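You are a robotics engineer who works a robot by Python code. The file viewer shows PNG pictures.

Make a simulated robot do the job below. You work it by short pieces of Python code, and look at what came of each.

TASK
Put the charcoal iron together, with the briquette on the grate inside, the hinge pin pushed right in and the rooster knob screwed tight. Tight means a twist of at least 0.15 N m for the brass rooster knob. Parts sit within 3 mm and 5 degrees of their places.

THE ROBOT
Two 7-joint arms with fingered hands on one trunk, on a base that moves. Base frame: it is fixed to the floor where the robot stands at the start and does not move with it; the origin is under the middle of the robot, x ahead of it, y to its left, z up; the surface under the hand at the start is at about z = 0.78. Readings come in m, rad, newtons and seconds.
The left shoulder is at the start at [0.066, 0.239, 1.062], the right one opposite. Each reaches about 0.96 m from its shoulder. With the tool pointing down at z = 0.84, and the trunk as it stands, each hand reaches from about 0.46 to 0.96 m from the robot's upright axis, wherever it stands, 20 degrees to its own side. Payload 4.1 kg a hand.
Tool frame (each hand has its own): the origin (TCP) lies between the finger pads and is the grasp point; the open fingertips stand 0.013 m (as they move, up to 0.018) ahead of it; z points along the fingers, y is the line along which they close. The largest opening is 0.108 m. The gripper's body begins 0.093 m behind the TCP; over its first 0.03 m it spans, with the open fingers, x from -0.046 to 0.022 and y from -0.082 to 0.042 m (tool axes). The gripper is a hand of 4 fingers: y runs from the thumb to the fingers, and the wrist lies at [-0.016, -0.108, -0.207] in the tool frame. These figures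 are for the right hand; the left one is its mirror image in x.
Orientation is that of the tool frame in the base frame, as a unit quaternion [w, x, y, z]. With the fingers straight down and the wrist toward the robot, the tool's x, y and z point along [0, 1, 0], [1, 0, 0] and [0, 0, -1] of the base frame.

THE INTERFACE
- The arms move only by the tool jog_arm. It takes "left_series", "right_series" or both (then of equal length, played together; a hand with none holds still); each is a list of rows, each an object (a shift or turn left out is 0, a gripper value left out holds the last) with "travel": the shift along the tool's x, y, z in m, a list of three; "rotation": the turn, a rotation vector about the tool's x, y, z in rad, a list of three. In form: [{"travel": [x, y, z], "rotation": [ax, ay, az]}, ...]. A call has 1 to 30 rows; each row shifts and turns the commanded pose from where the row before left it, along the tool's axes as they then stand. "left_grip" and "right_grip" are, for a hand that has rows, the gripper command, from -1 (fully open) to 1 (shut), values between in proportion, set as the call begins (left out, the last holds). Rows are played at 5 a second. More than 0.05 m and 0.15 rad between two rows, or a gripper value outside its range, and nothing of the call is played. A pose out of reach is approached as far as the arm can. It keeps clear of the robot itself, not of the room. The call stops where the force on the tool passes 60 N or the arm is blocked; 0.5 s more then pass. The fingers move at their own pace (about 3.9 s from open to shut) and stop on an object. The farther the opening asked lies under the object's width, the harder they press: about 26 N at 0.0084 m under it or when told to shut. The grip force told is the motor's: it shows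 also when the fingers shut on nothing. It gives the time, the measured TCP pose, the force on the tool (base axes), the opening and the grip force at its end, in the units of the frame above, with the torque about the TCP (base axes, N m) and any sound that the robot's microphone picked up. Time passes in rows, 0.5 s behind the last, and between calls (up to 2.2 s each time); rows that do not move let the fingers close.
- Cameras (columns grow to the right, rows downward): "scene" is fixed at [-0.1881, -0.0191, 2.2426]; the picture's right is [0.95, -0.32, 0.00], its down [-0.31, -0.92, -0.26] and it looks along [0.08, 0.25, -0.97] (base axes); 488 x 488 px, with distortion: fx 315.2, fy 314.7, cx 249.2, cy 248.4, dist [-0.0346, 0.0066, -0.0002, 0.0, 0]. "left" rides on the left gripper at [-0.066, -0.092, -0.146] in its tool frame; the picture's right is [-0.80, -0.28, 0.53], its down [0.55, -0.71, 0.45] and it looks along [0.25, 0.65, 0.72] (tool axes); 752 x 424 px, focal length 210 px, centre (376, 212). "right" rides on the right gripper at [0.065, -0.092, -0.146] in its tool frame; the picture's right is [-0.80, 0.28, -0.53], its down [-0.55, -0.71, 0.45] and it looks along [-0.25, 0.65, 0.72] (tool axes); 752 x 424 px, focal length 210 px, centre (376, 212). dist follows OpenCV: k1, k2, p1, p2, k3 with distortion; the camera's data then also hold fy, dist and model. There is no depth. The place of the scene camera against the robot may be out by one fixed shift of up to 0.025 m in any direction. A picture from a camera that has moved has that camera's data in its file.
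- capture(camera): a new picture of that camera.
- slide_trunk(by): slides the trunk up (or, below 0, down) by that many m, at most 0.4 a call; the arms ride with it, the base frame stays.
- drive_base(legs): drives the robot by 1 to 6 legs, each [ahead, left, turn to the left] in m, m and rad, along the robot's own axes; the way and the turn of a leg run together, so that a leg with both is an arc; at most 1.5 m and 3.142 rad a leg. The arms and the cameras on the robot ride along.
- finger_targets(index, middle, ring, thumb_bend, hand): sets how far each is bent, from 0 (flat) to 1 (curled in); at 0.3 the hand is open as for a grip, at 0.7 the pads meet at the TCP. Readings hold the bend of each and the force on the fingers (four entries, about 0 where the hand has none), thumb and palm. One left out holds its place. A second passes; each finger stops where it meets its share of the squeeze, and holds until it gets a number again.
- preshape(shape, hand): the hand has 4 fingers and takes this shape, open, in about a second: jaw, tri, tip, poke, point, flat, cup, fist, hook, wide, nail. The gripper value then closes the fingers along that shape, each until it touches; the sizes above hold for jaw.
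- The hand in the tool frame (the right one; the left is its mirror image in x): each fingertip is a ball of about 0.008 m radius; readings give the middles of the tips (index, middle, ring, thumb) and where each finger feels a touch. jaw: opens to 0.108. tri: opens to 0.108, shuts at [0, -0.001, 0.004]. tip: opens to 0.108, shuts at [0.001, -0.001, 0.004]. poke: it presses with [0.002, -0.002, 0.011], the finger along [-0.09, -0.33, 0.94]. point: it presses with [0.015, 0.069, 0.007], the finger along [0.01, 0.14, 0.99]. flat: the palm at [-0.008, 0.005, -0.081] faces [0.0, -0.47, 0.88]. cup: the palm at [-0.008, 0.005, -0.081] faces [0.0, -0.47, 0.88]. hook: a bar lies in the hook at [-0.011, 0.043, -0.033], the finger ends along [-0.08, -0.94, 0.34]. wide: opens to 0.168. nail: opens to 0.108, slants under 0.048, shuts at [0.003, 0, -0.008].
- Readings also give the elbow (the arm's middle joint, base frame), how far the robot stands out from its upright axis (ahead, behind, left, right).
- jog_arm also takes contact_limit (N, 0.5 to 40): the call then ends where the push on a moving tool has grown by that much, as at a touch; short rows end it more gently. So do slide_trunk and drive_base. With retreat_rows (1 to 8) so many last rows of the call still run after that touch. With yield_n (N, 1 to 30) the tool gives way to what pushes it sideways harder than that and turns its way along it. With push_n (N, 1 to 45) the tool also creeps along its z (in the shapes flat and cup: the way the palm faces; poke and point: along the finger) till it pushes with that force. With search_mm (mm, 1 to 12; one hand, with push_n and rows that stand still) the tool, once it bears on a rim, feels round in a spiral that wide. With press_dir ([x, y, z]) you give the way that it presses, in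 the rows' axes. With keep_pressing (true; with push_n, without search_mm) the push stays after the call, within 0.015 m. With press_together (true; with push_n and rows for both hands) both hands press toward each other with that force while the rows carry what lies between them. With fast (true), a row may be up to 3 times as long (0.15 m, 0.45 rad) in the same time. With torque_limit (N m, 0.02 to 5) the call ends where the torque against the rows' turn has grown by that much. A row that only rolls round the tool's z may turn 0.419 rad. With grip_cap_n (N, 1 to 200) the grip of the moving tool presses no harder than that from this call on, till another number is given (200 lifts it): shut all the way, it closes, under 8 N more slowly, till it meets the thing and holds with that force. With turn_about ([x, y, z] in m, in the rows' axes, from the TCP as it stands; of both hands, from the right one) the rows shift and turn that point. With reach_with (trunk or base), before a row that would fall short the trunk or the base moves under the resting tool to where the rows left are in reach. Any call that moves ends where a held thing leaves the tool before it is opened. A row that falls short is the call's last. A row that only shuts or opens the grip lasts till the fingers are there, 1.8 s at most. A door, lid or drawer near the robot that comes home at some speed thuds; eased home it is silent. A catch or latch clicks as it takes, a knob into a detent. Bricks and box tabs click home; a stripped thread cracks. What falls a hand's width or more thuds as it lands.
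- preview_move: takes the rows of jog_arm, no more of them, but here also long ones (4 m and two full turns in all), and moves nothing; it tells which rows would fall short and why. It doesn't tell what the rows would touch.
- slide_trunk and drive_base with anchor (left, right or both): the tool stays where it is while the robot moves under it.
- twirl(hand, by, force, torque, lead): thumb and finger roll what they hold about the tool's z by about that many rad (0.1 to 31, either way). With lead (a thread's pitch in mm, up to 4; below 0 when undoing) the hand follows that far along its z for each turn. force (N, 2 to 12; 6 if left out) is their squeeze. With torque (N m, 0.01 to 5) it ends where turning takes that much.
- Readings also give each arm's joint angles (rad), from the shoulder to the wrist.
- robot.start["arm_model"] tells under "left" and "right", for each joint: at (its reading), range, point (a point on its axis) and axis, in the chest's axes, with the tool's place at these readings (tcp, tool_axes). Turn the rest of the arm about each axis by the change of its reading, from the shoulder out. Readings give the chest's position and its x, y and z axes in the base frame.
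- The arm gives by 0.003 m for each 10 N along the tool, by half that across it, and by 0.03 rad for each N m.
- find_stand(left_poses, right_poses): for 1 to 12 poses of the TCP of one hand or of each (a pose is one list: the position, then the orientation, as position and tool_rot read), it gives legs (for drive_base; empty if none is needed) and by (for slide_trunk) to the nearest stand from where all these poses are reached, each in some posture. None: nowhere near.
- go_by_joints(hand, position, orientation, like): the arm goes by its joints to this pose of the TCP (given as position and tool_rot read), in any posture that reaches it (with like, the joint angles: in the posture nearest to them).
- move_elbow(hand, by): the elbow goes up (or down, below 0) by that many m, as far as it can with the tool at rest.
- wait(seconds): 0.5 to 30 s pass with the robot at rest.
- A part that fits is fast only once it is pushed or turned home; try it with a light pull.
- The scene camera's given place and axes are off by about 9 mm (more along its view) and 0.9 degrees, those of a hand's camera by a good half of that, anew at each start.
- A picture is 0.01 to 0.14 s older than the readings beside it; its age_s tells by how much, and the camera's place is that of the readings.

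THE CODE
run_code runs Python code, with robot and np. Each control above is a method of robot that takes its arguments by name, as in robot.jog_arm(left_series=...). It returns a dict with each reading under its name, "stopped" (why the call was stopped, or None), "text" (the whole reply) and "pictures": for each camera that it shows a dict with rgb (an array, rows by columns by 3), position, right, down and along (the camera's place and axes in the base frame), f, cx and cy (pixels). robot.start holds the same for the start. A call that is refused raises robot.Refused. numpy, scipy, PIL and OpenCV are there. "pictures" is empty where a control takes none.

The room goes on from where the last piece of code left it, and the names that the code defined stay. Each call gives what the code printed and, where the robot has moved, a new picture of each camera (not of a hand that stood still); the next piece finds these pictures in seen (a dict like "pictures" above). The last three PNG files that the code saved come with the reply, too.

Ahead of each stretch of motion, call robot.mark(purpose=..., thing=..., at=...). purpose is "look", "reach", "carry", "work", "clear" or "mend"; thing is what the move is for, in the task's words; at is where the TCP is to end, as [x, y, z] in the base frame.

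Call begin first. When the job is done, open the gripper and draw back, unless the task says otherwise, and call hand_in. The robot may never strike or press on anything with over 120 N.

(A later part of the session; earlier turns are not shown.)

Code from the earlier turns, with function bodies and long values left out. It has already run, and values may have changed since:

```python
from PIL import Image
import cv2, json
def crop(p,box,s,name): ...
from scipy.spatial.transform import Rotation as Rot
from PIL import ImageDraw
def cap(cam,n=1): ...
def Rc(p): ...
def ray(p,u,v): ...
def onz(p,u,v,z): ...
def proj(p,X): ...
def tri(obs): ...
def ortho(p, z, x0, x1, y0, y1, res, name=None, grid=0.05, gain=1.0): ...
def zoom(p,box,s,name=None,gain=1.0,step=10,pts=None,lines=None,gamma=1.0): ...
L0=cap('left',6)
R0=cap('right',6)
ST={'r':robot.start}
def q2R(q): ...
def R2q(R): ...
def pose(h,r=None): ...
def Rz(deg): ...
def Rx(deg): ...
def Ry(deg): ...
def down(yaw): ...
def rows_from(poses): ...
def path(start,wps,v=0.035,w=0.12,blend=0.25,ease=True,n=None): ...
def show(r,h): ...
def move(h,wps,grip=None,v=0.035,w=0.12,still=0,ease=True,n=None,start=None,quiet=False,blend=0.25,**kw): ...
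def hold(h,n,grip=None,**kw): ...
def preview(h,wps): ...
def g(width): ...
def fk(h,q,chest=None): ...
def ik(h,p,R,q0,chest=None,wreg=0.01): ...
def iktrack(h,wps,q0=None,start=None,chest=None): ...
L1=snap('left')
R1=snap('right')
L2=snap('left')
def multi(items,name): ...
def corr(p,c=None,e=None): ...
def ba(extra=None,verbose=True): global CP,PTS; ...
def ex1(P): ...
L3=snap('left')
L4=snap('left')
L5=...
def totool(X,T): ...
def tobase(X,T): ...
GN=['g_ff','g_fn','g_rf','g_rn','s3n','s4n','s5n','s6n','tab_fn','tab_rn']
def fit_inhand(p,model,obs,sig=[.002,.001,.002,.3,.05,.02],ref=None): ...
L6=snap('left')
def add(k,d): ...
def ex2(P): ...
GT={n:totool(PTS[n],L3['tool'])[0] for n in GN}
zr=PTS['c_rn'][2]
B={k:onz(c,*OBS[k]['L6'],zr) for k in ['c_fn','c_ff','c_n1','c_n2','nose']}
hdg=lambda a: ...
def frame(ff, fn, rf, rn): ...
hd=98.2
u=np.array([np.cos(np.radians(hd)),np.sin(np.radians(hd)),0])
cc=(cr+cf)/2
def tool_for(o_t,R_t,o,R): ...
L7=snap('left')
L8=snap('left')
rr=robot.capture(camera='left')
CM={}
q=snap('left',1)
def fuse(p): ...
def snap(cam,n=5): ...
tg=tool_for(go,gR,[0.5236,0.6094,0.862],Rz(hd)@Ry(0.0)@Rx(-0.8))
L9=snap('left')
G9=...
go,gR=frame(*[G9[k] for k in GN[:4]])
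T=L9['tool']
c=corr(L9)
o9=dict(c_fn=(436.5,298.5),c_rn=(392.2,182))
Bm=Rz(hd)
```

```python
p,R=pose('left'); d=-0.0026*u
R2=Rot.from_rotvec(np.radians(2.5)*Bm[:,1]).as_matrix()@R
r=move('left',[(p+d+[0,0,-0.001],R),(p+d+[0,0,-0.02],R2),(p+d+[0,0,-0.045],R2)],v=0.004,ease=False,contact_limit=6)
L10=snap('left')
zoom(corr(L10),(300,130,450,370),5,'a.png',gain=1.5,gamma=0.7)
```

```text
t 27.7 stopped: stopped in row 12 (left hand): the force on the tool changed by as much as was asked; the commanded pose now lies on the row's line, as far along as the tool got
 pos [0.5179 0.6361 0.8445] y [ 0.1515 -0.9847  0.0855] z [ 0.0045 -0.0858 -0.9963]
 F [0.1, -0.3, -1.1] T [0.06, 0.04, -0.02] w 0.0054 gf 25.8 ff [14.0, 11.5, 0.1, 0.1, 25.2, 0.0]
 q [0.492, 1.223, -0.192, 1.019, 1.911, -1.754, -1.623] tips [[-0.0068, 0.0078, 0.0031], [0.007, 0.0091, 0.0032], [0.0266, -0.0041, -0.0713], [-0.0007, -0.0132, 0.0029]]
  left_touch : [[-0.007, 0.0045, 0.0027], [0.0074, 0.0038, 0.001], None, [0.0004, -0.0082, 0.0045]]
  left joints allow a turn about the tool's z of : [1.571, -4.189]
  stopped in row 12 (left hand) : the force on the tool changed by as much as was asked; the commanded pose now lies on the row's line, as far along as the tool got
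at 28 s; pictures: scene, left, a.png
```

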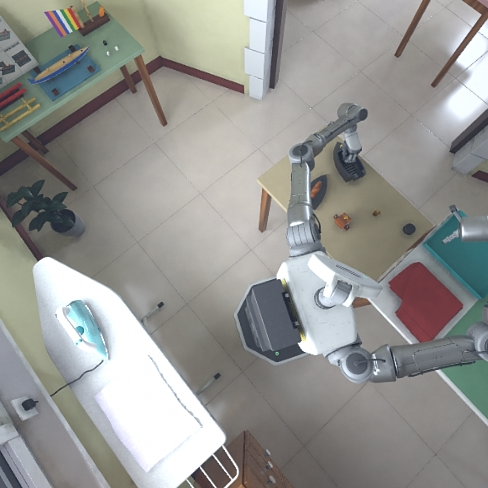

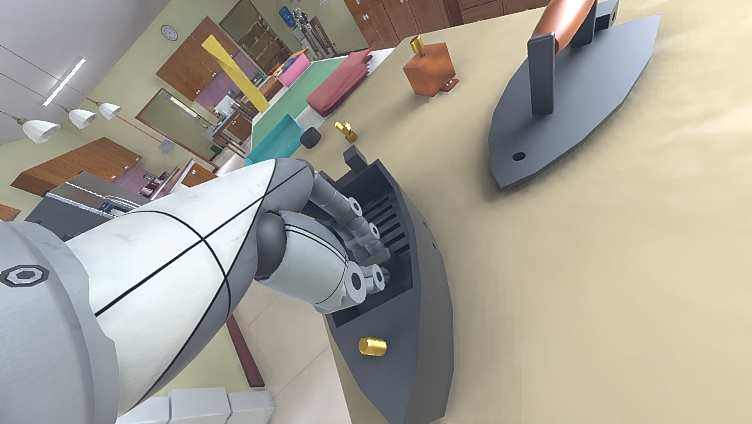

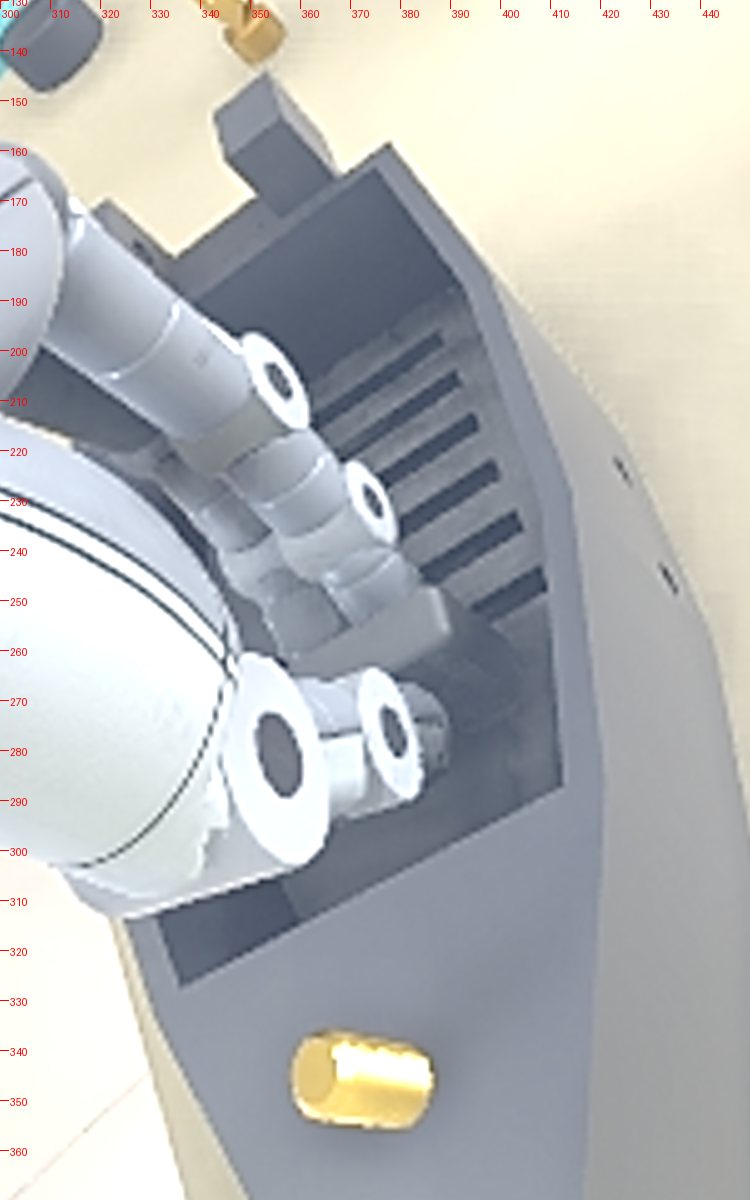

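```python
x,G10=fit_inhand(L10,GT,dict(s3n=(395.3,214),s4n=(399.4,223.4),s5n=(403.9,233.8),s6n=(408.8,245.3),tab_fn=(388.5,255.5),tab_rn=(386.4,248.3)),sig=[.001,.001,.001,.3,.03,.1])
go,gR=frame(*[G10[k] for k in GN[:4]]); T=L10['tool']
e=Rot.from_matrix(T[1]@gR).as_euler('ZYX',degrees=True); print('grate now',tobase(go,T),e)
if abs(e[1])<2.5:
    robot.mark(purpose='clear',thing='grate',at=[0.52,0.63,0.93])
    r=hold('left',1,grip=g(0.024))
    p,R=pose('left')
    r=move('left',[(p+[0,0,0.05],R),(p+[0.005,-0.015,0.085],down(-80))],v=0.02)
    L11=snap('left')
    zoom(corr(L11),(320,160,490,420),5,'a.png',gain=1.5,gamma=0.7,pts=list(B.values()))
```

```text
shift [ 0.0011 -0.0022  0.001 ] rot deg [4.7797 1.2172 0.943 ] res px [ 0.2  0.   0.1  0.1 -0.  -0.1 -0.2 -0.1  0.3  0.3 -0.3 -0.5]
grate now [[0.5236 0.6083 0.8211]] [97.6378  0.0432 -0.7096]
t 29.4 stopped: None
 pos [0.5179 0.6354 0.8454] y [ 0.1515 -0.9847  0.0855] z [ 0.0045 -0.0858 -0.9963]
 F [-0.1, 0.6, 0.1] T [-0.01, -0.02, 0.02] w 0.0242 gf 0.0 ff [0.1, 0.0, 0.0, 0.1, 0.0, 0.1]
 q [0.494, 1.222, -0.192, 1.018, 1.911, -1.754, -1.623] tips [[-0.009, 0.0202, 0.0041], [0.009, 0.0201, 0.0036], [0.0274, -0.0072, -0.0603], [0.0016, -0.0209, 0.0026]]
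  left_mean force : [0.11, 0.14, 0.18]
  right_mean force : [-0.01, 0.05, 0.05]
  left joints allow a turn about the tool's z of : [1.571, -4.189]
t 30.9 stopped: None
 pos [0.5228 0.6186 0.9306] y [ 0.1714 -0.9852 -0.0022] z [-0.0022  0.0018 -1.    ]
 F [0.2, -0.6, 0.2] T [0.06, 0.0, -0.01] w 0.0242 gf 0.0 ff [0.0, 0.0, 0.0, 0.1, 0.1, 0.0]
 q [0.476, 1.34, -0.138, 1.26, 1.95, -1.744, -1.395] tips [[-0.009, 0.0202, 0.0041], [0.009, 0.0201, 0.0036], [0.0286, -0.0081, -0.0602], [0.0016, -0.0209, 0.0026]]
  left joints allow a turn about the tool's z of : [1.745, -4.014]
at 31 s; pictures: scene, left, a.png
```

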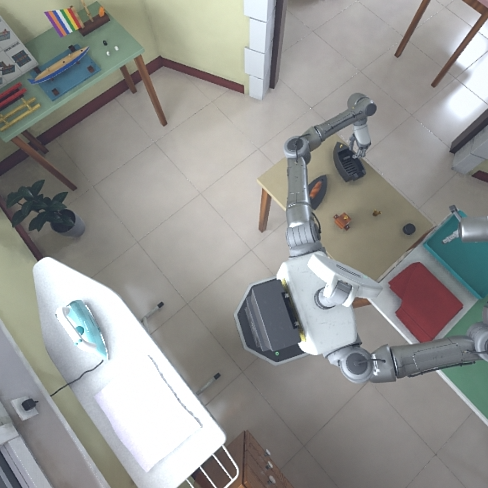

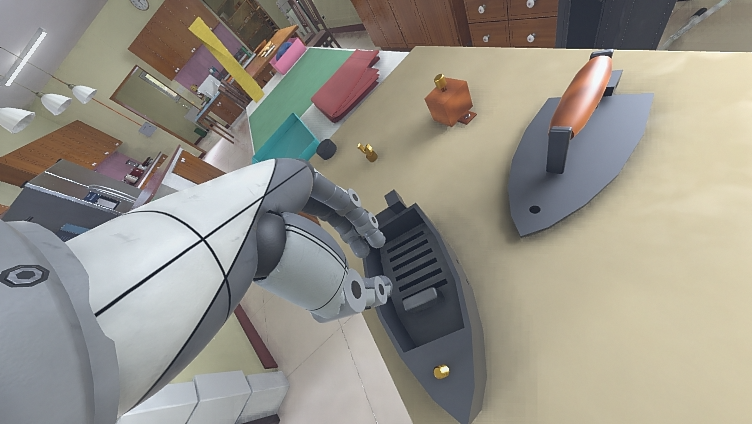

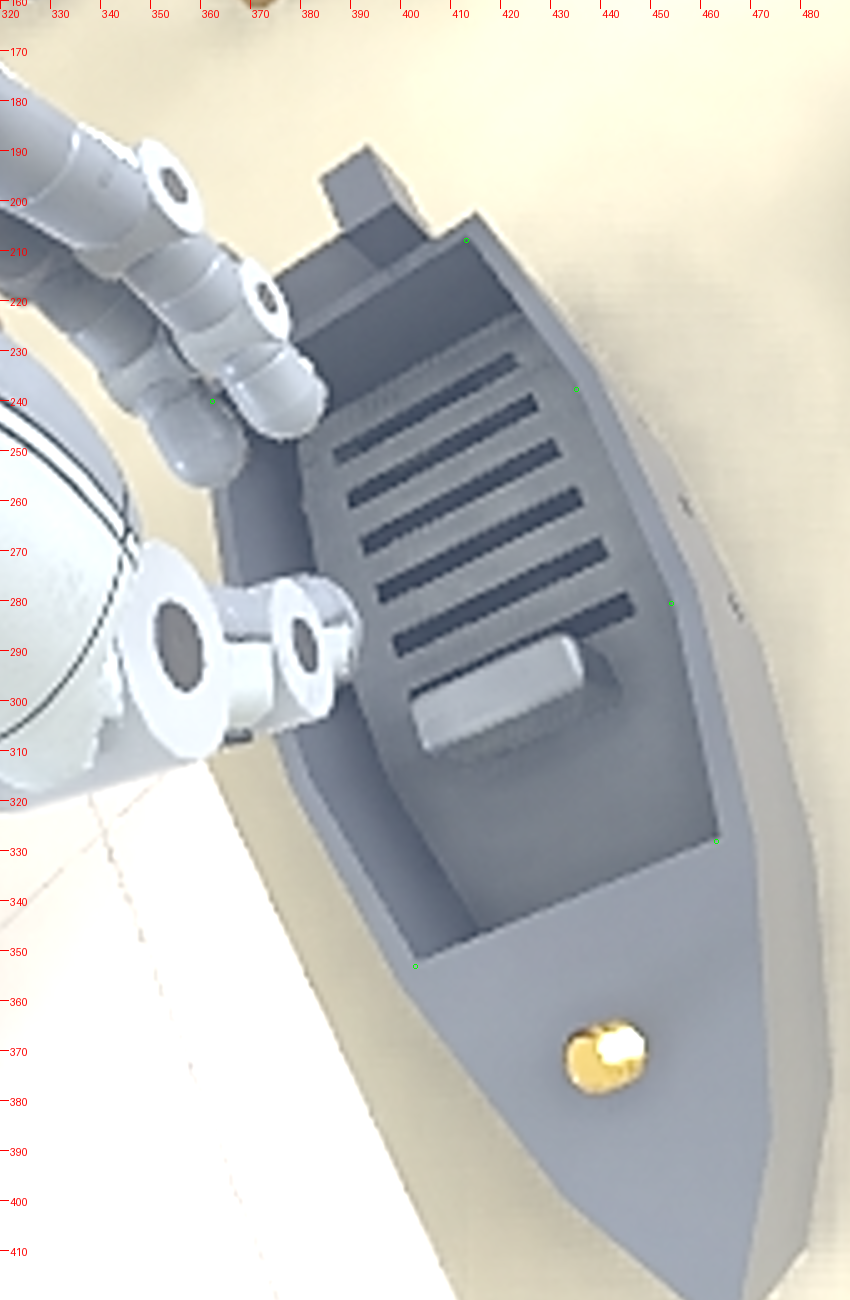

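```python
robot.mark(purpose='reach',thing='briquette',at=[0.681,0.202,0.821])
r=move('left',[([0.66,0.25,0.93],down(-48)),([0.681,0.202,0.875],down(-45))],grip=g(0.075))
print(r['left_elbow'])
L12=snap('left')
def circ(c,rad,n=36,R=np.eye(3)): 
    a=np.linspace(0,2*np.pi,n+1); return np.array(c)+np.stack([rad*np.cos(a),rad*np.sin(a),0*a],1)@R.T
zoom(corr(L12),(330,190,460,330),7,'a.png',gain=1.4,gamma=0.8,lines=[circ(PTS['briq'],0.025),circ(PTS['briq']-[0,0,0.029],0.025)])
```

```text
t 34.5 stopped: None
 pos [0.6812 0.2025 0.8751] y [ 0.7093 -0.7049  0.0063] z [ 0.0042 -0.0048 -1.    ]
 F [0.8, 0.2, -0.9] T [0.0, -0.03, 0.01] w 0.073 gf 0.0 ff [0.0, 0.0, 0.0, 0.0, 0.0, 0.1]
 q [0.749, 0.834, -0.627, 1.841, 1.086, -1.208, 0.099] tips [[-0.0083, 0.0445, 0.0034], [0.009, 0.0449, 0.0038], [0.0286, -0.0081, -0.0602], [0.0048, -0.0446, 0.0029]]
  left joints allow a turn about the tool's z of : [3.142, -1.571]
[0.3341, 0.4764, 1.0003]
at 34 s; pictures: scene, left, a.png
```

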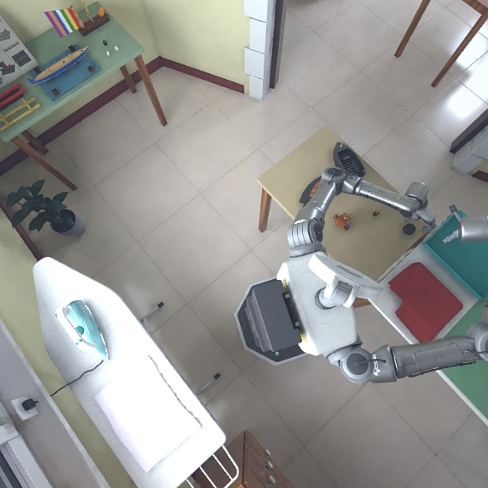

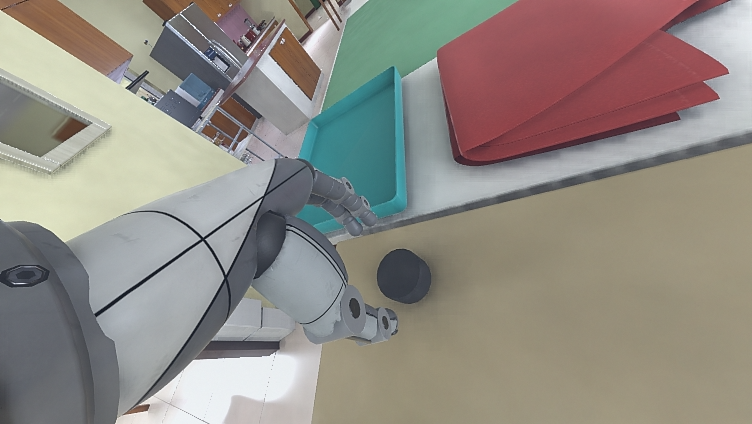

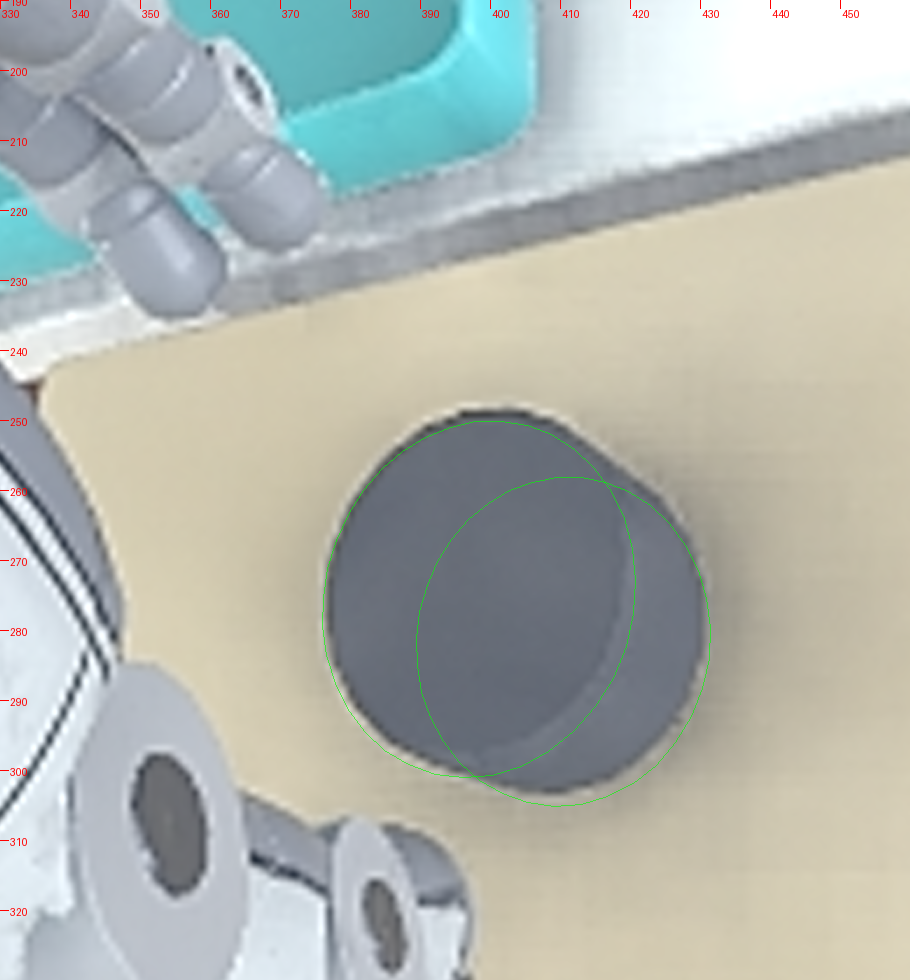

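```python
c=corr(L12); uv=proj(c,PTS['briq'])[0]+[0,-1.7]; bq=onz(c,*uv,PTS['briq'][2]); print(bq)
r=move('left',[([bq[0],bq[1],0.8215],down(-45))],grip=g(0.066),v=0.018)
r=hold('left',1,grip=1,grip_cap_n=10)
L13=snap('left')
zoom(corr(L13),(320,190,450,330),7,'a.png',gain=1.4,gamma=0.8,lines=[circ(bq,0.025),circ(bq-[0,0,0.029],0.025)])
```

```text
[0.6819 0.2004 0.8275]
t 35.7 stopped: None
 pos [0.6814 0.2022 0.8223] y [ 0.7075 -0.7068  0.0008] z [ 0.0018  0.0008 -1.    ]
 F [0.1, 0.2, 1.4] T [0.0, -0.02, 0.0] w 0.0651 gf 0.0 ff [0.0, 0.0, 0.0, 0.1, 0.1, 0.0]
 q [0.696, 0.791, -0.668, 1.78, 1.023, -1.134, 0.056] tips [[-0.0096, 0.0396, 0.0037], [0.0092, 0.0413, 0.0044], [0.0266, -0.0069, -0.0606], [0.0044, -0.0411, 0.0027]]
  left joints allow a turn about the tool's z of : [2.967, -1.745]
t 37.4 stopped: None
 pos [0.6833 0.2012 0.8236] y [ 0.7075 -0.7068 -0.0003] z [ 0.0029  0.0034 -1.    ]
 F [0.9, -0.2, 0.5] T [0.01, 0.0, -0.02] w 0.0427 gf 10.2 ff [4.5, 4.1, 0.0, 0.1, 8.9, 0.1]
 q [0.696, 0.791, -0.667, 1.782, 1.021, -1.134, 0.058] tips [[-0.0105, 0.0289, 0.0041], [0.0088, 0.029, 0.0038], [0.0265, -0.0075, -0.0643], [0.0022, -0.0304, 0.0035]]
  left_mean force : [0.2, -0.08, 0.19]
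  left_touch : [[-0.009, 0.0235, 0.0052], [0.0066, 0.0232, 0.004], None, [0.0009, -0.0237, 0.0032]]
  right_mean force : [-0.12, 0.03, 0.05]
  left joints allow a turn about the tool's z of : [2.967, -1.745]
at 37 s; pictures: scene, left, a.png
```

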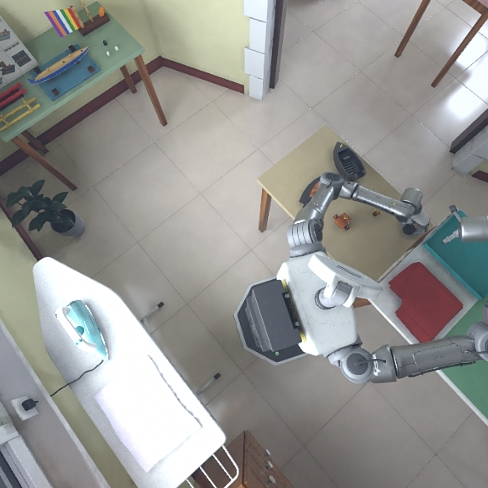

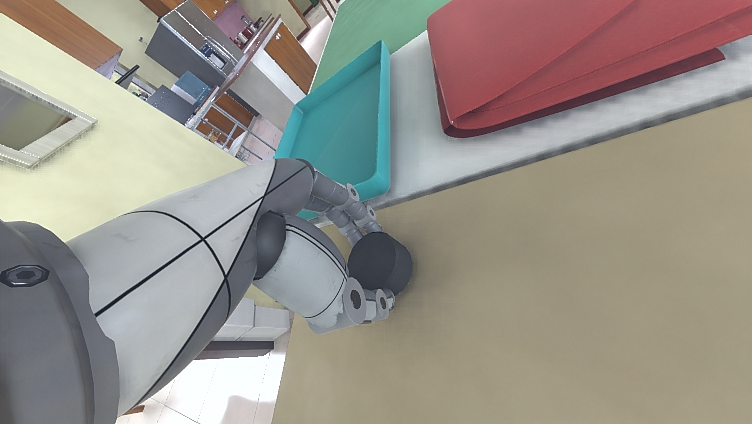

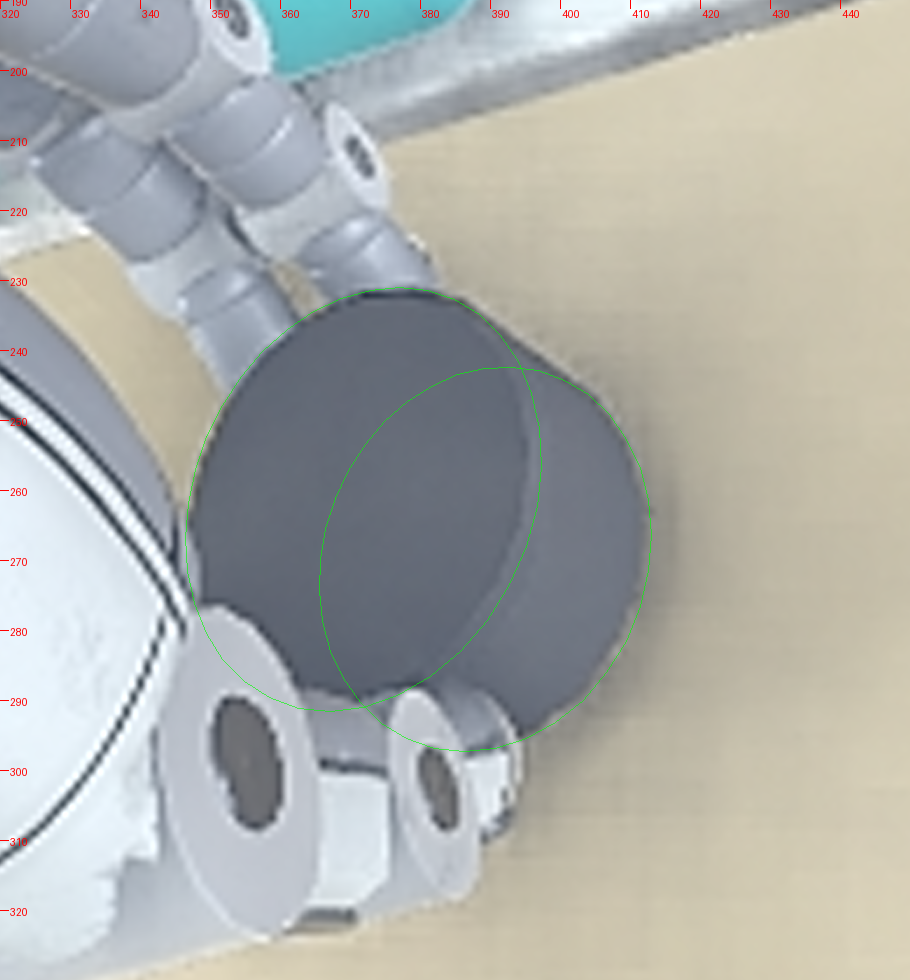

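```python
bqt=totool(bq,L13['tool'])[0]; print(bqt)
cc2=cc+[-0.0004,-0.0007,0]
bt=cc2-0.021*u; Rb=down(-45); pt=bt-Rb@bqt
robot.mark(purpose='carry',thing='briquette',at=[float(pt[0]),float(pt[1]),0.845])
p,R=pose('left')
r=move('left',[(p+[0,0,0.095],Rb),([pt[0],pt[1],0.925],Rb),([pt[0],pt[1],0.895],Rb)],v=0.032,blend=0.5)
L14=snap('left')
c=corr(L14); b=tobase(bqt,L14['tool'])[0]
zoom(c,(300,170,500,400),5,'a.png',gain=1.4,gamma=0.8,lines=[circ(b,0.025),circ(b-[0,0,0.029],0.025),circ([bt[0],bt[1],0.821],0.025)],pts=list(B.values()))
```

```text
[-0.0012  0.0002 -0.0041]
t 41.7 stopped: None
 pos [0.5269 0.5897 0.895 ] y [ 0.7043 -0.7099 -0.0041] z [-0.0063 -0.0004 -1.    ]
 F [0.4, -0.2, 0.3] T [0.01, -0.04, 0.03] w 0.0428 gf 10.2 ff [5.2, 3.9, 0.1, 0.0, 8.8, 0.1]
 q [0.098, 1.391, 0.014, 1.635, 1.826, -1.201, -0.754] tips [[-0.0091, 0.0279, 0.0039], [0.0098, 0.0279, 0.0041], [0.0277, -0.0041, -0.071], [0.0029, -0.0313, 0.0027]]
  left_touch : [[-0.008, 0.0235, 0.005], [0.0083, 0.0233, 0.0037], None, [0.0009, -0.0252, 0.0027]]
  left joints allow a turn about the tool's z of : [2.443, -3.316]
at 42 s; pictures: scene, left, a.png
```

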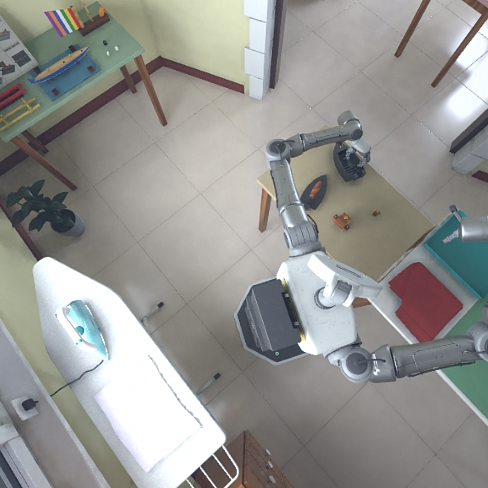

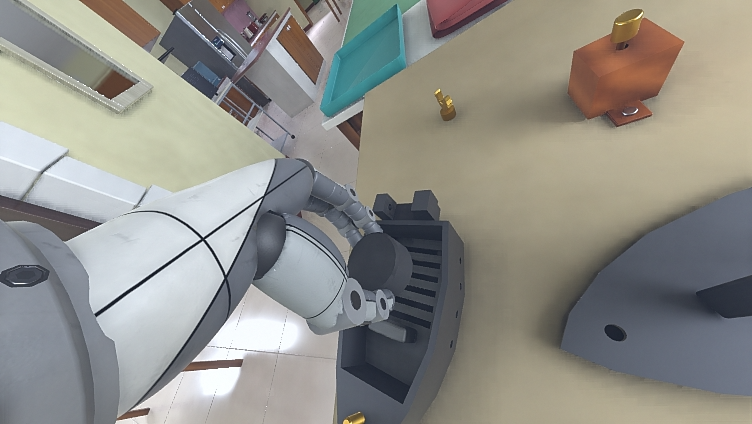

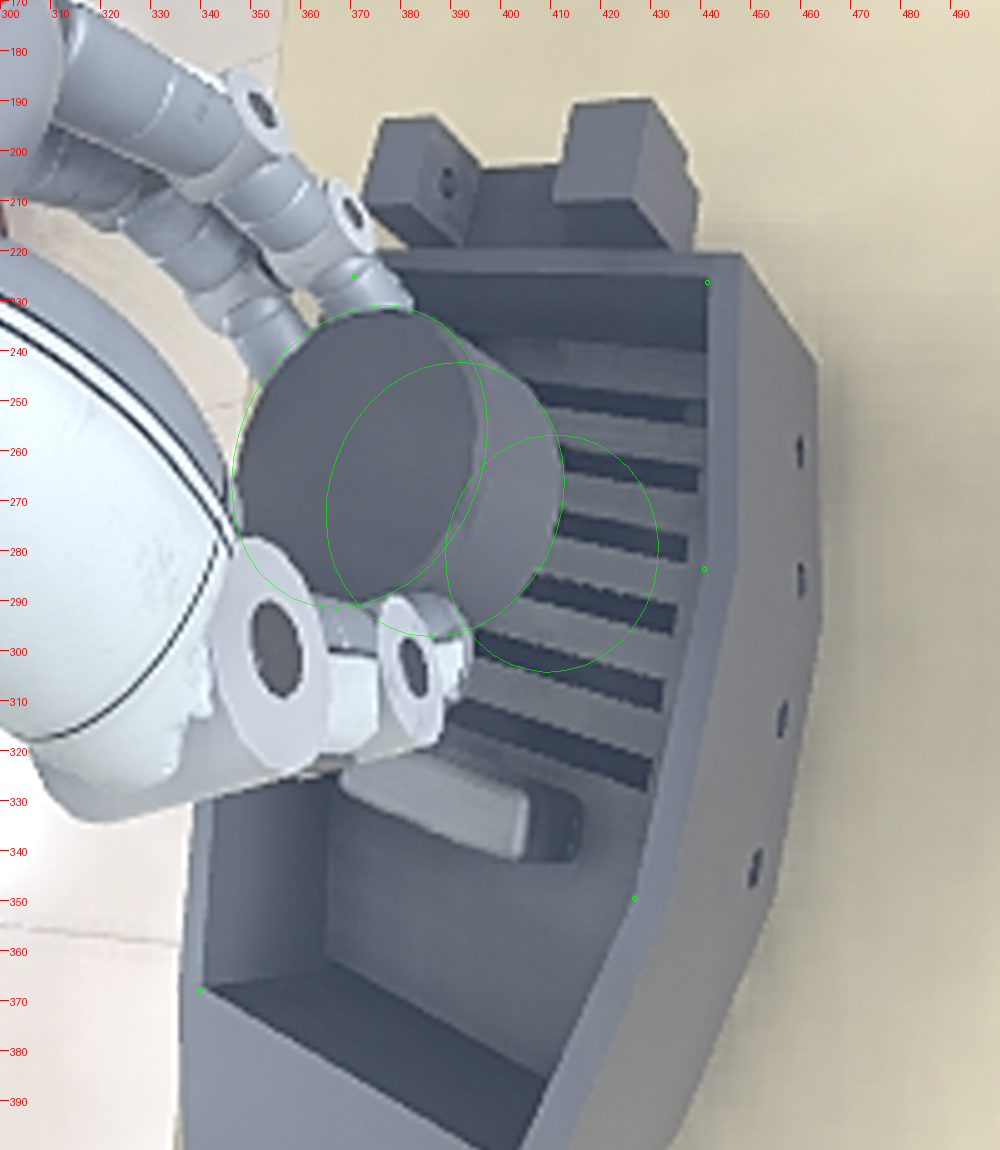

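```python
d1=onz(c,441.6,224.8,zr)-B['c_rn']; d2=onz(c,340.8,367.3,zr)-B['c_ff']; print(d1,d2,b)
bt=cc+(d1+d2)/2-0.021*u; d=bt-b; d[2]=0; print(d)
p,R=pose('left')
r=move('left',[(p+d+[0,0,-0.02],R),(p+d+[0,0,-0.053],R)],v=0.005,ease=False,contact_limit=3)
L15=snap('left')
c=corr(L15); b=tobase(bqt,L15['tool'])[0]; print(b,bt)
zoom(c,(290,150,490,380),5,'a.png',gain=1.4,gamma=0.8,lines=[circ(b,0.025),circ([bt[0],bt[1],0.821],0.025)],pts=list(B.values()))
```

```text
[ 0.0003 -0.0016  0.    ] [-0.0004 -0.0008  0.    ] [0.5263 0.5884 0.8986]
[ 0.0006 -0.0003  0.    ]
t 44.6 stopped: stopped in row 11 (left hand): the force on the tool changed by as much as was asked; the commanded pose now lies on the row's line, as far along as the tool got
 pos [0.5263 0.5892 0.8468] y [ 0.703  -0.7112 -0.0034] z [-0.0045  0.0003 -1.    ]
 F [-1.7, -0.2, 0.4] T [-0.05, -0.09, -0.04] w 0.0417 gf 9.9 ff [4.3, 6.3, 0.0, 0.0, 9.1, 0.0]
 q [0.096, 1.333, -0.045, 1.604, 1.784, -1.15, -0.805] tips [[-0.0102, 0.0283, 0.0038], [0.0084, 0.0276, 0.0041], [0.0277, -0.0041, -0.071], [0.0029, -0.0313, 0.0027]]
  left_touch : [[-0.0095, 0.0234, 0.0052], [0.0068, 0.0223, 0.0051], None, [0.0008, -0.0256, 0.0035]]
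  left joints allow a turn about the tool's z of : [2.443, -3.316]
  stopped in row 11 (left hand) : the force on the tool changed by as much as was asked; the commanded pose now lies on the row's line, as far along as the tool got
[0.5253 0.5883 0.8504] [0.5269 0.5881 0.8589]
at 45 s; pictures: scene, left, a.png
```

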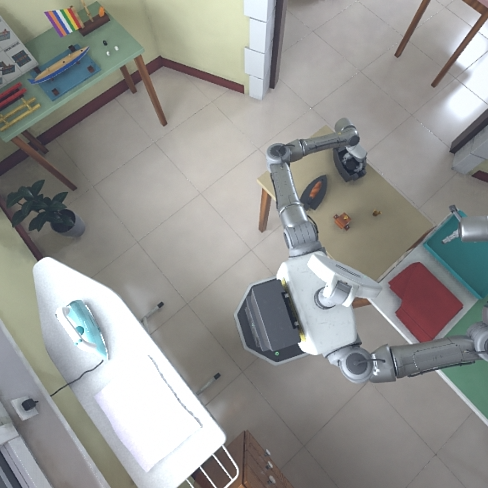

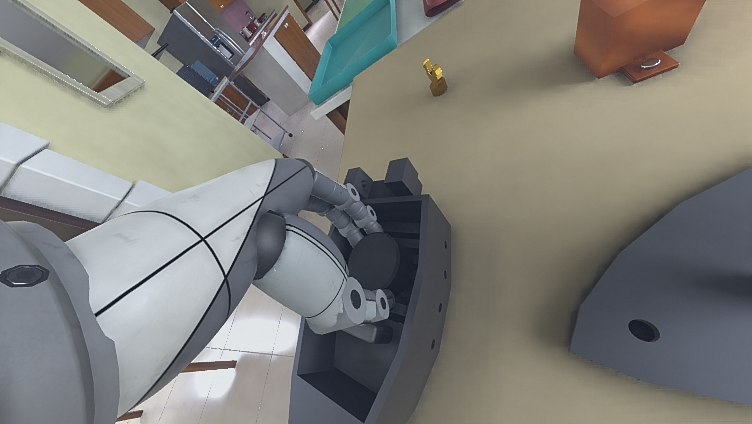

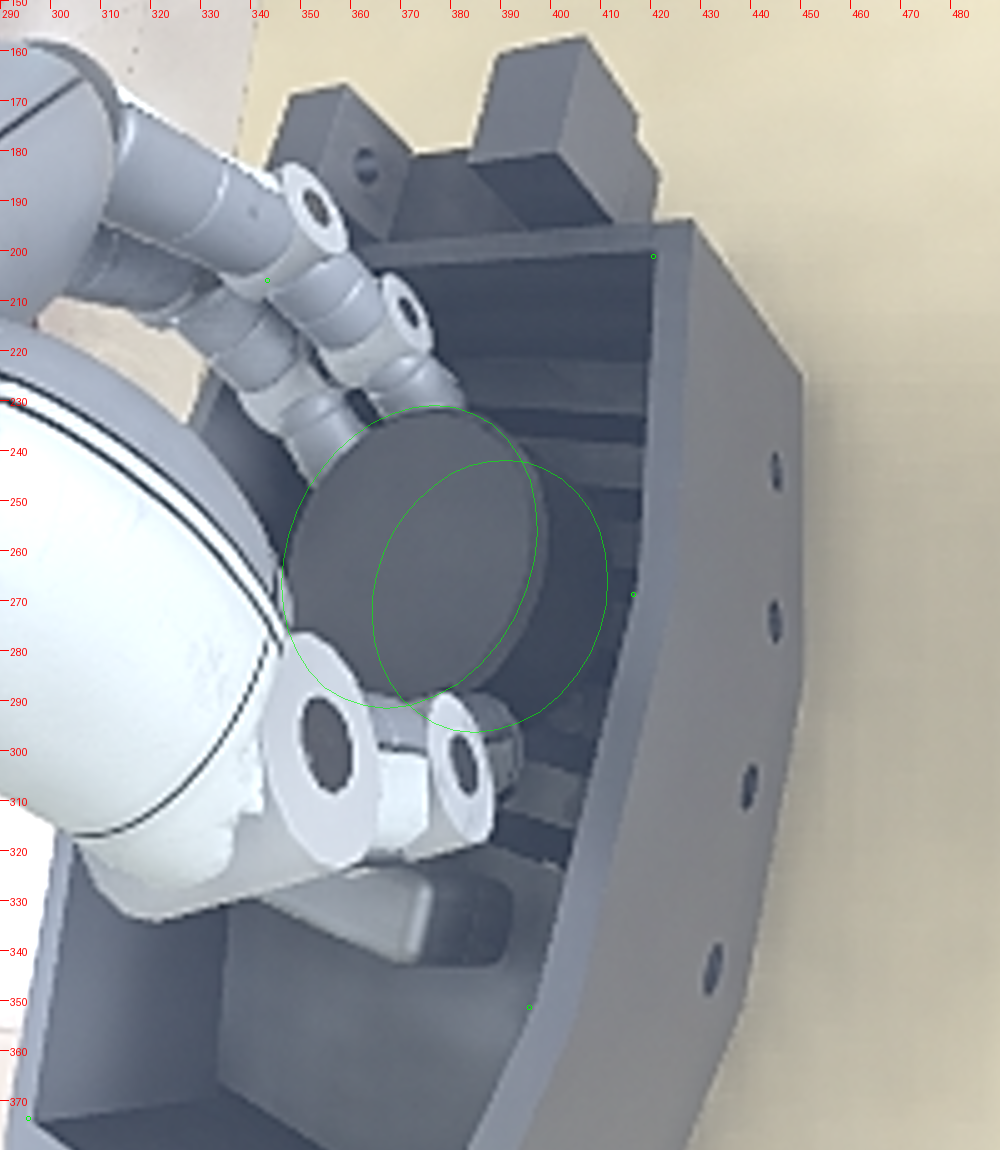

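```python
robot.mark(purpose='clear',thing='briquette',at=[0.52,0.585,0.93])
r=hold('left',1,grip=g(0.055))
p,R=pose('left')
r=move('left',[(p+[0,0,0.04],R),(p+[-0.015,-0.005,0.085],R)],v=0.018)
L16=snap('left')
c=corr(L16)
zoom(c,(330,180,500,400),5,'a.png',gain=1.4,gamma=0.7,lines=[circ([bt[0],bt[1],0.850],0.025),circ([bt[0],bt[1],0.821],0.025)],pts=list(B.values()))
zoom(L11,(490,35,670,250),5,'b.png',gain=1.1)
zoom(L14,(555,0,700,135),7,'c.png',gain=1.3)
```

```text
t 46.1 stopped: None
 pos [0.5259 0.5896 0.8472] y [ 0.703  -0.7112 -0.0034] z [-0.0045  0.0003 -1.    ]
 F [-4.0, 1.2, 1.2] T [-0.02, -0.11, -0.08] w 0.0557 gf 0.0 ff [0.0, 4.6, 0.1, 0.0, 0.0, 0.0]
 q [0.098, 1.333, -0.047, 1.602, 1.784, -1.152, -0.805] tips [[-0.0088, 0.035, 0.0039], [0.0091, 0.0361, 0.0035], [0.0274, -0.0083, -0.0607], [0.0035, -0.0365, 0.0032]]
  left_mean force : [-2.49, 0.61, 0.53]
  left_touch : [None, [0.0158, 0.0572, -0.0141], None, None]
  right_mean force : [0.22, -0.05, -0.18]
  left joints allow a turn about the tool's z of : [2.443, -3.316]
t 48.0 stopped: None
 pos [0.5137 0.5852 0.9309] y [ 0.7048 -0.7094 -0.0052] z [-0.0052  0.0022 -1.    ]
 F [-0.1, 0.4, 0.4] T [0.02, 0.0, -0.01] w 0.0553 gf 0.1 ff [0.0, 0.1, 0.1, 0.1, 0.0, 0.0]
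 q [0.028, 1.459, 0.101, 1.695, 1.881, -1.208, -0.714] tips [[-0.0088, 0.035, 0.0039], [0.0088, 0.035, 0.0051], [0.0262, -0.0084, -0.0601], [0.0035, -0.0365, 0.0032]]
  left joints allow a turn about the tool's z of : [2.618, -3.316]
at 48 s; pictures: scene, left, a.png, b.png, c.png
```

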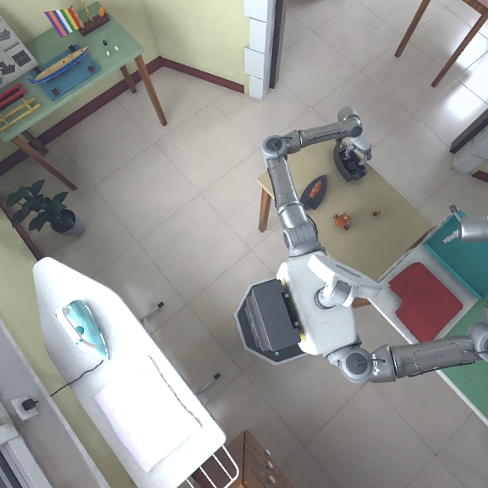

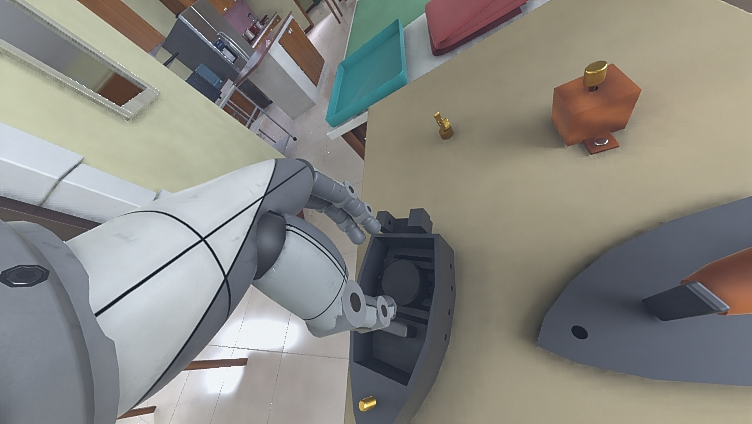

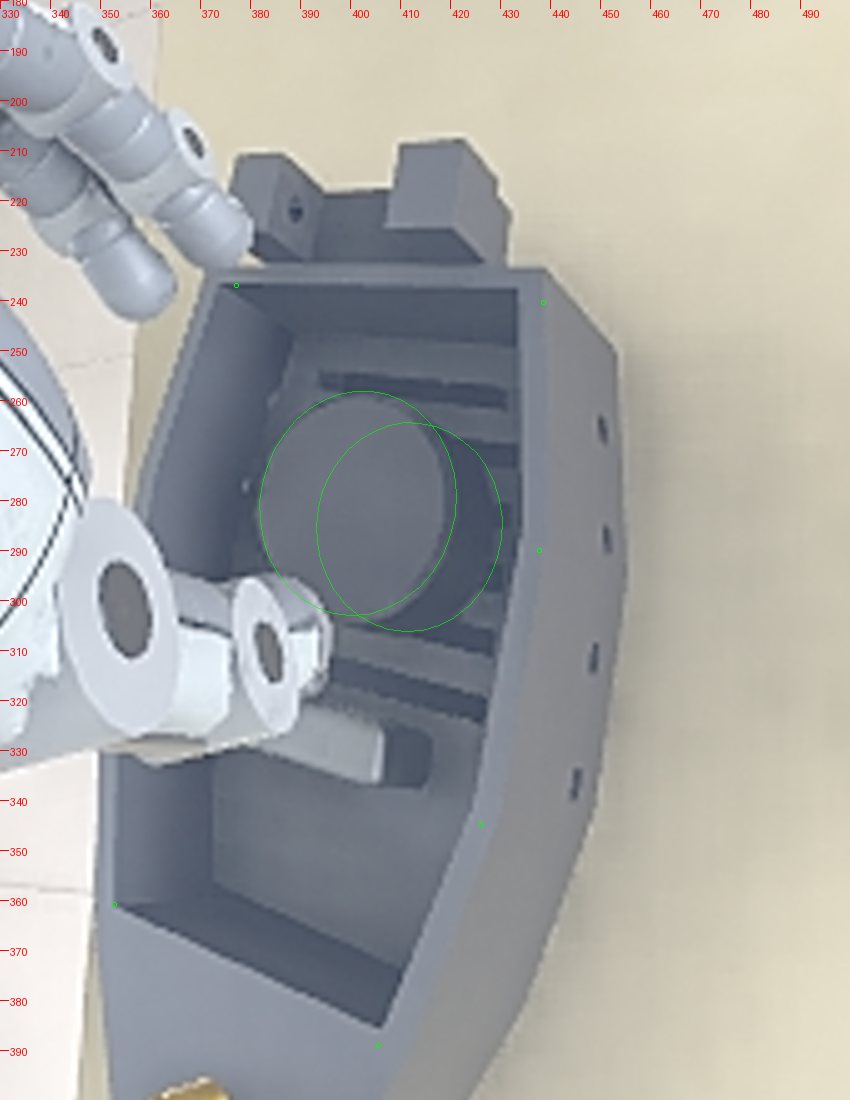

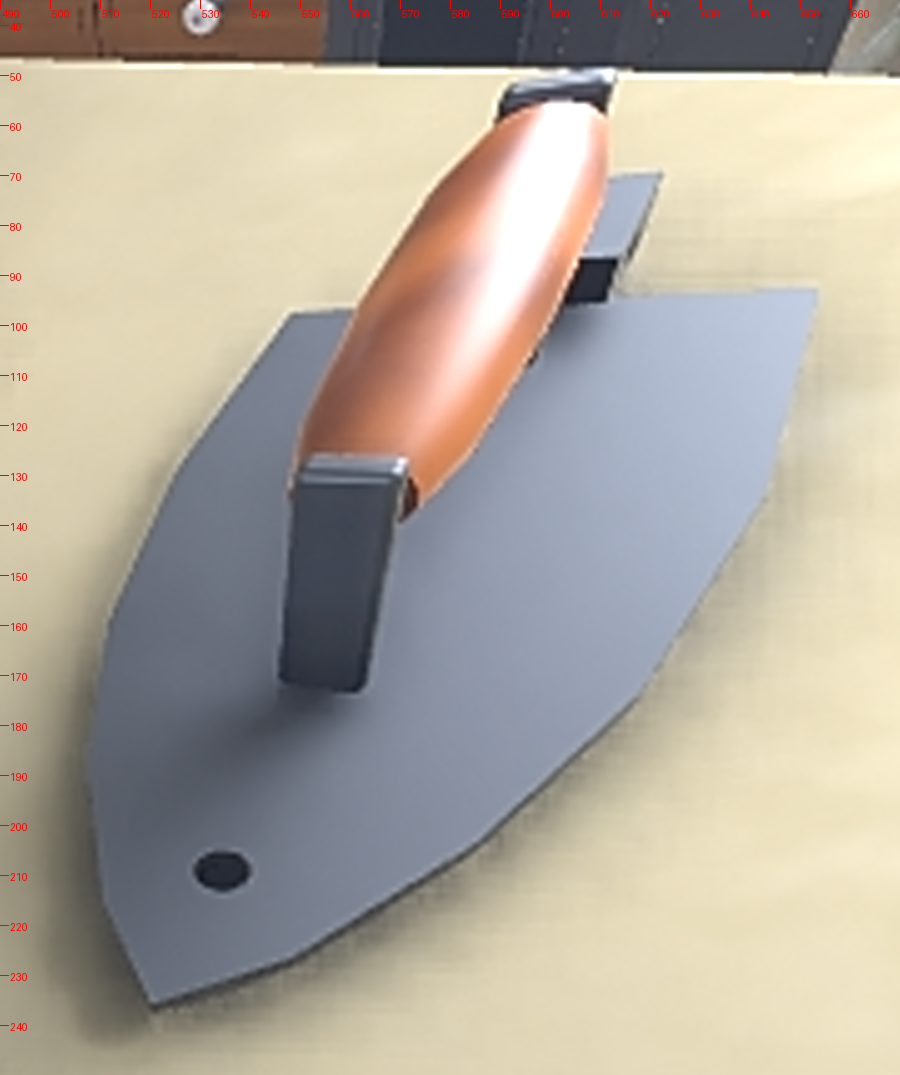

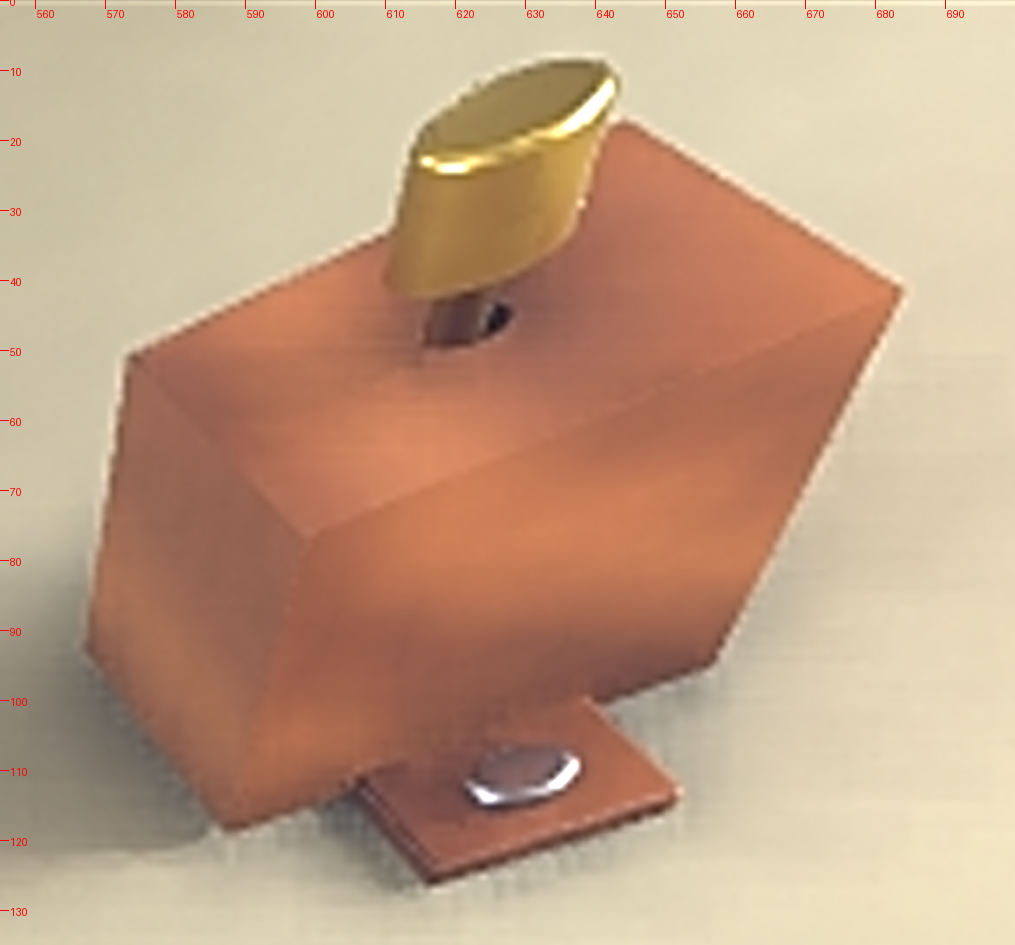

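```python
c=corr(L16)
o16=dict(c_rn=(433.8,237.6),c_rf=(373.6,236.6),c_ff=(352.8,361),c_fn=(406,385.7))
B2={k:onz(c,*uv,zr) for k,uv in o16.items()}
for k in B2: print(k,B2[k],B2[k]-B[k])
cr2=(B2['c_rn']+B2['c_rf'])/2; cf2=(B2['c_fn']+B2['c_ff'])/2; hd2=hdg(cf2-cr2); cc2=(cr2+cf2)/2; print(cc2,hd2,np.linalg.norm(cf2-cr2))
print('lid hole check',onz(c,579.5,331.6,PTS['lidhole'][2])-PTS['lidhole'])
def bodyview(p,z,o,hd,ext=(-0.1,0.14,-0.06,0.06),res=0.00025,gain=1.5,gamma=0.7,name=None):
    xs=np.arange(ext[0],ext[1],res); ys=np.arange(ext[3],ext[2],-res); X,Y=np.meshgrid(xs,ys)
    W=np.stack([X.ravel(),Y.ravel(),0*X.ravel()],1)@Rz(hd).T+[o[0],o[1],z]
    uv=proj(p,W).astype(np.float32); im=cv2.remap(p['flt'].astype(np.float32),uv[:,0].reshape(X.shape),uv[:,1].reshape(X.shape),cv2.INTER_CUBIC)
    im=Image.fromarray((255*(np.clip(im*gain,0,255)/255)**gamma).astype(np.uint8)); d=ImageDraw.Draw(im,'RGBA')
    for x in np.arange(np.ceil(ext[0]/0.01)*0.01,ext[1],0.01):
        q=(x-ext[0])/res; d.line([(q,0),(q,im.height)],fill=(255,255,0,50)); d.text((q+2,2),'%d'%round(x*1000),fill=(255,0,0))
    for y in np.arange(np.ceil(ext[2]/0.01)*0.01,ext[3],0.01):
        q=(ext[3]-y)/res; d.line([(0,q),(im.width,q)],fill=(255,255,0,50)); d.text((2,q),'%d'%round(y*1000),fill=(255,0,0))
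    if name: im.save(name)
    return im
bodyview(c,0.850,cc2,hd2,name='a.png',gain=2.2,gamma=1); bodyview(c,0.821,cc2,hd2,name='b.png',gain=2.2,gamma=1)
bodyview(corr(L11),0.821,cc+[-0.0004,-0.001,0],hd,name='c.png',gain=1.8,gamma=1)
```

```text
c_rn [0.4995 0.5336 0.8589] [ 0.0064 -0.0021  0.    ]
c_rf [0.5804 0.5486 0.8589] [0.0062 0.0005 0.    ]
c_ff [0.5451 0.6828 0.8589] [0.0002 0.0001 0.    ]
c_fn [0.4843 0.6714 0.8589] [ 0.0006 -0.0024  0.    ]
[0.5273 0.6091 0.8589] 100.5313555338219 0.13830182019808657
lid hole check [-0.0005 -0.      0.    ]
at 48 s; pictures: a.png, b.png, c.png
```

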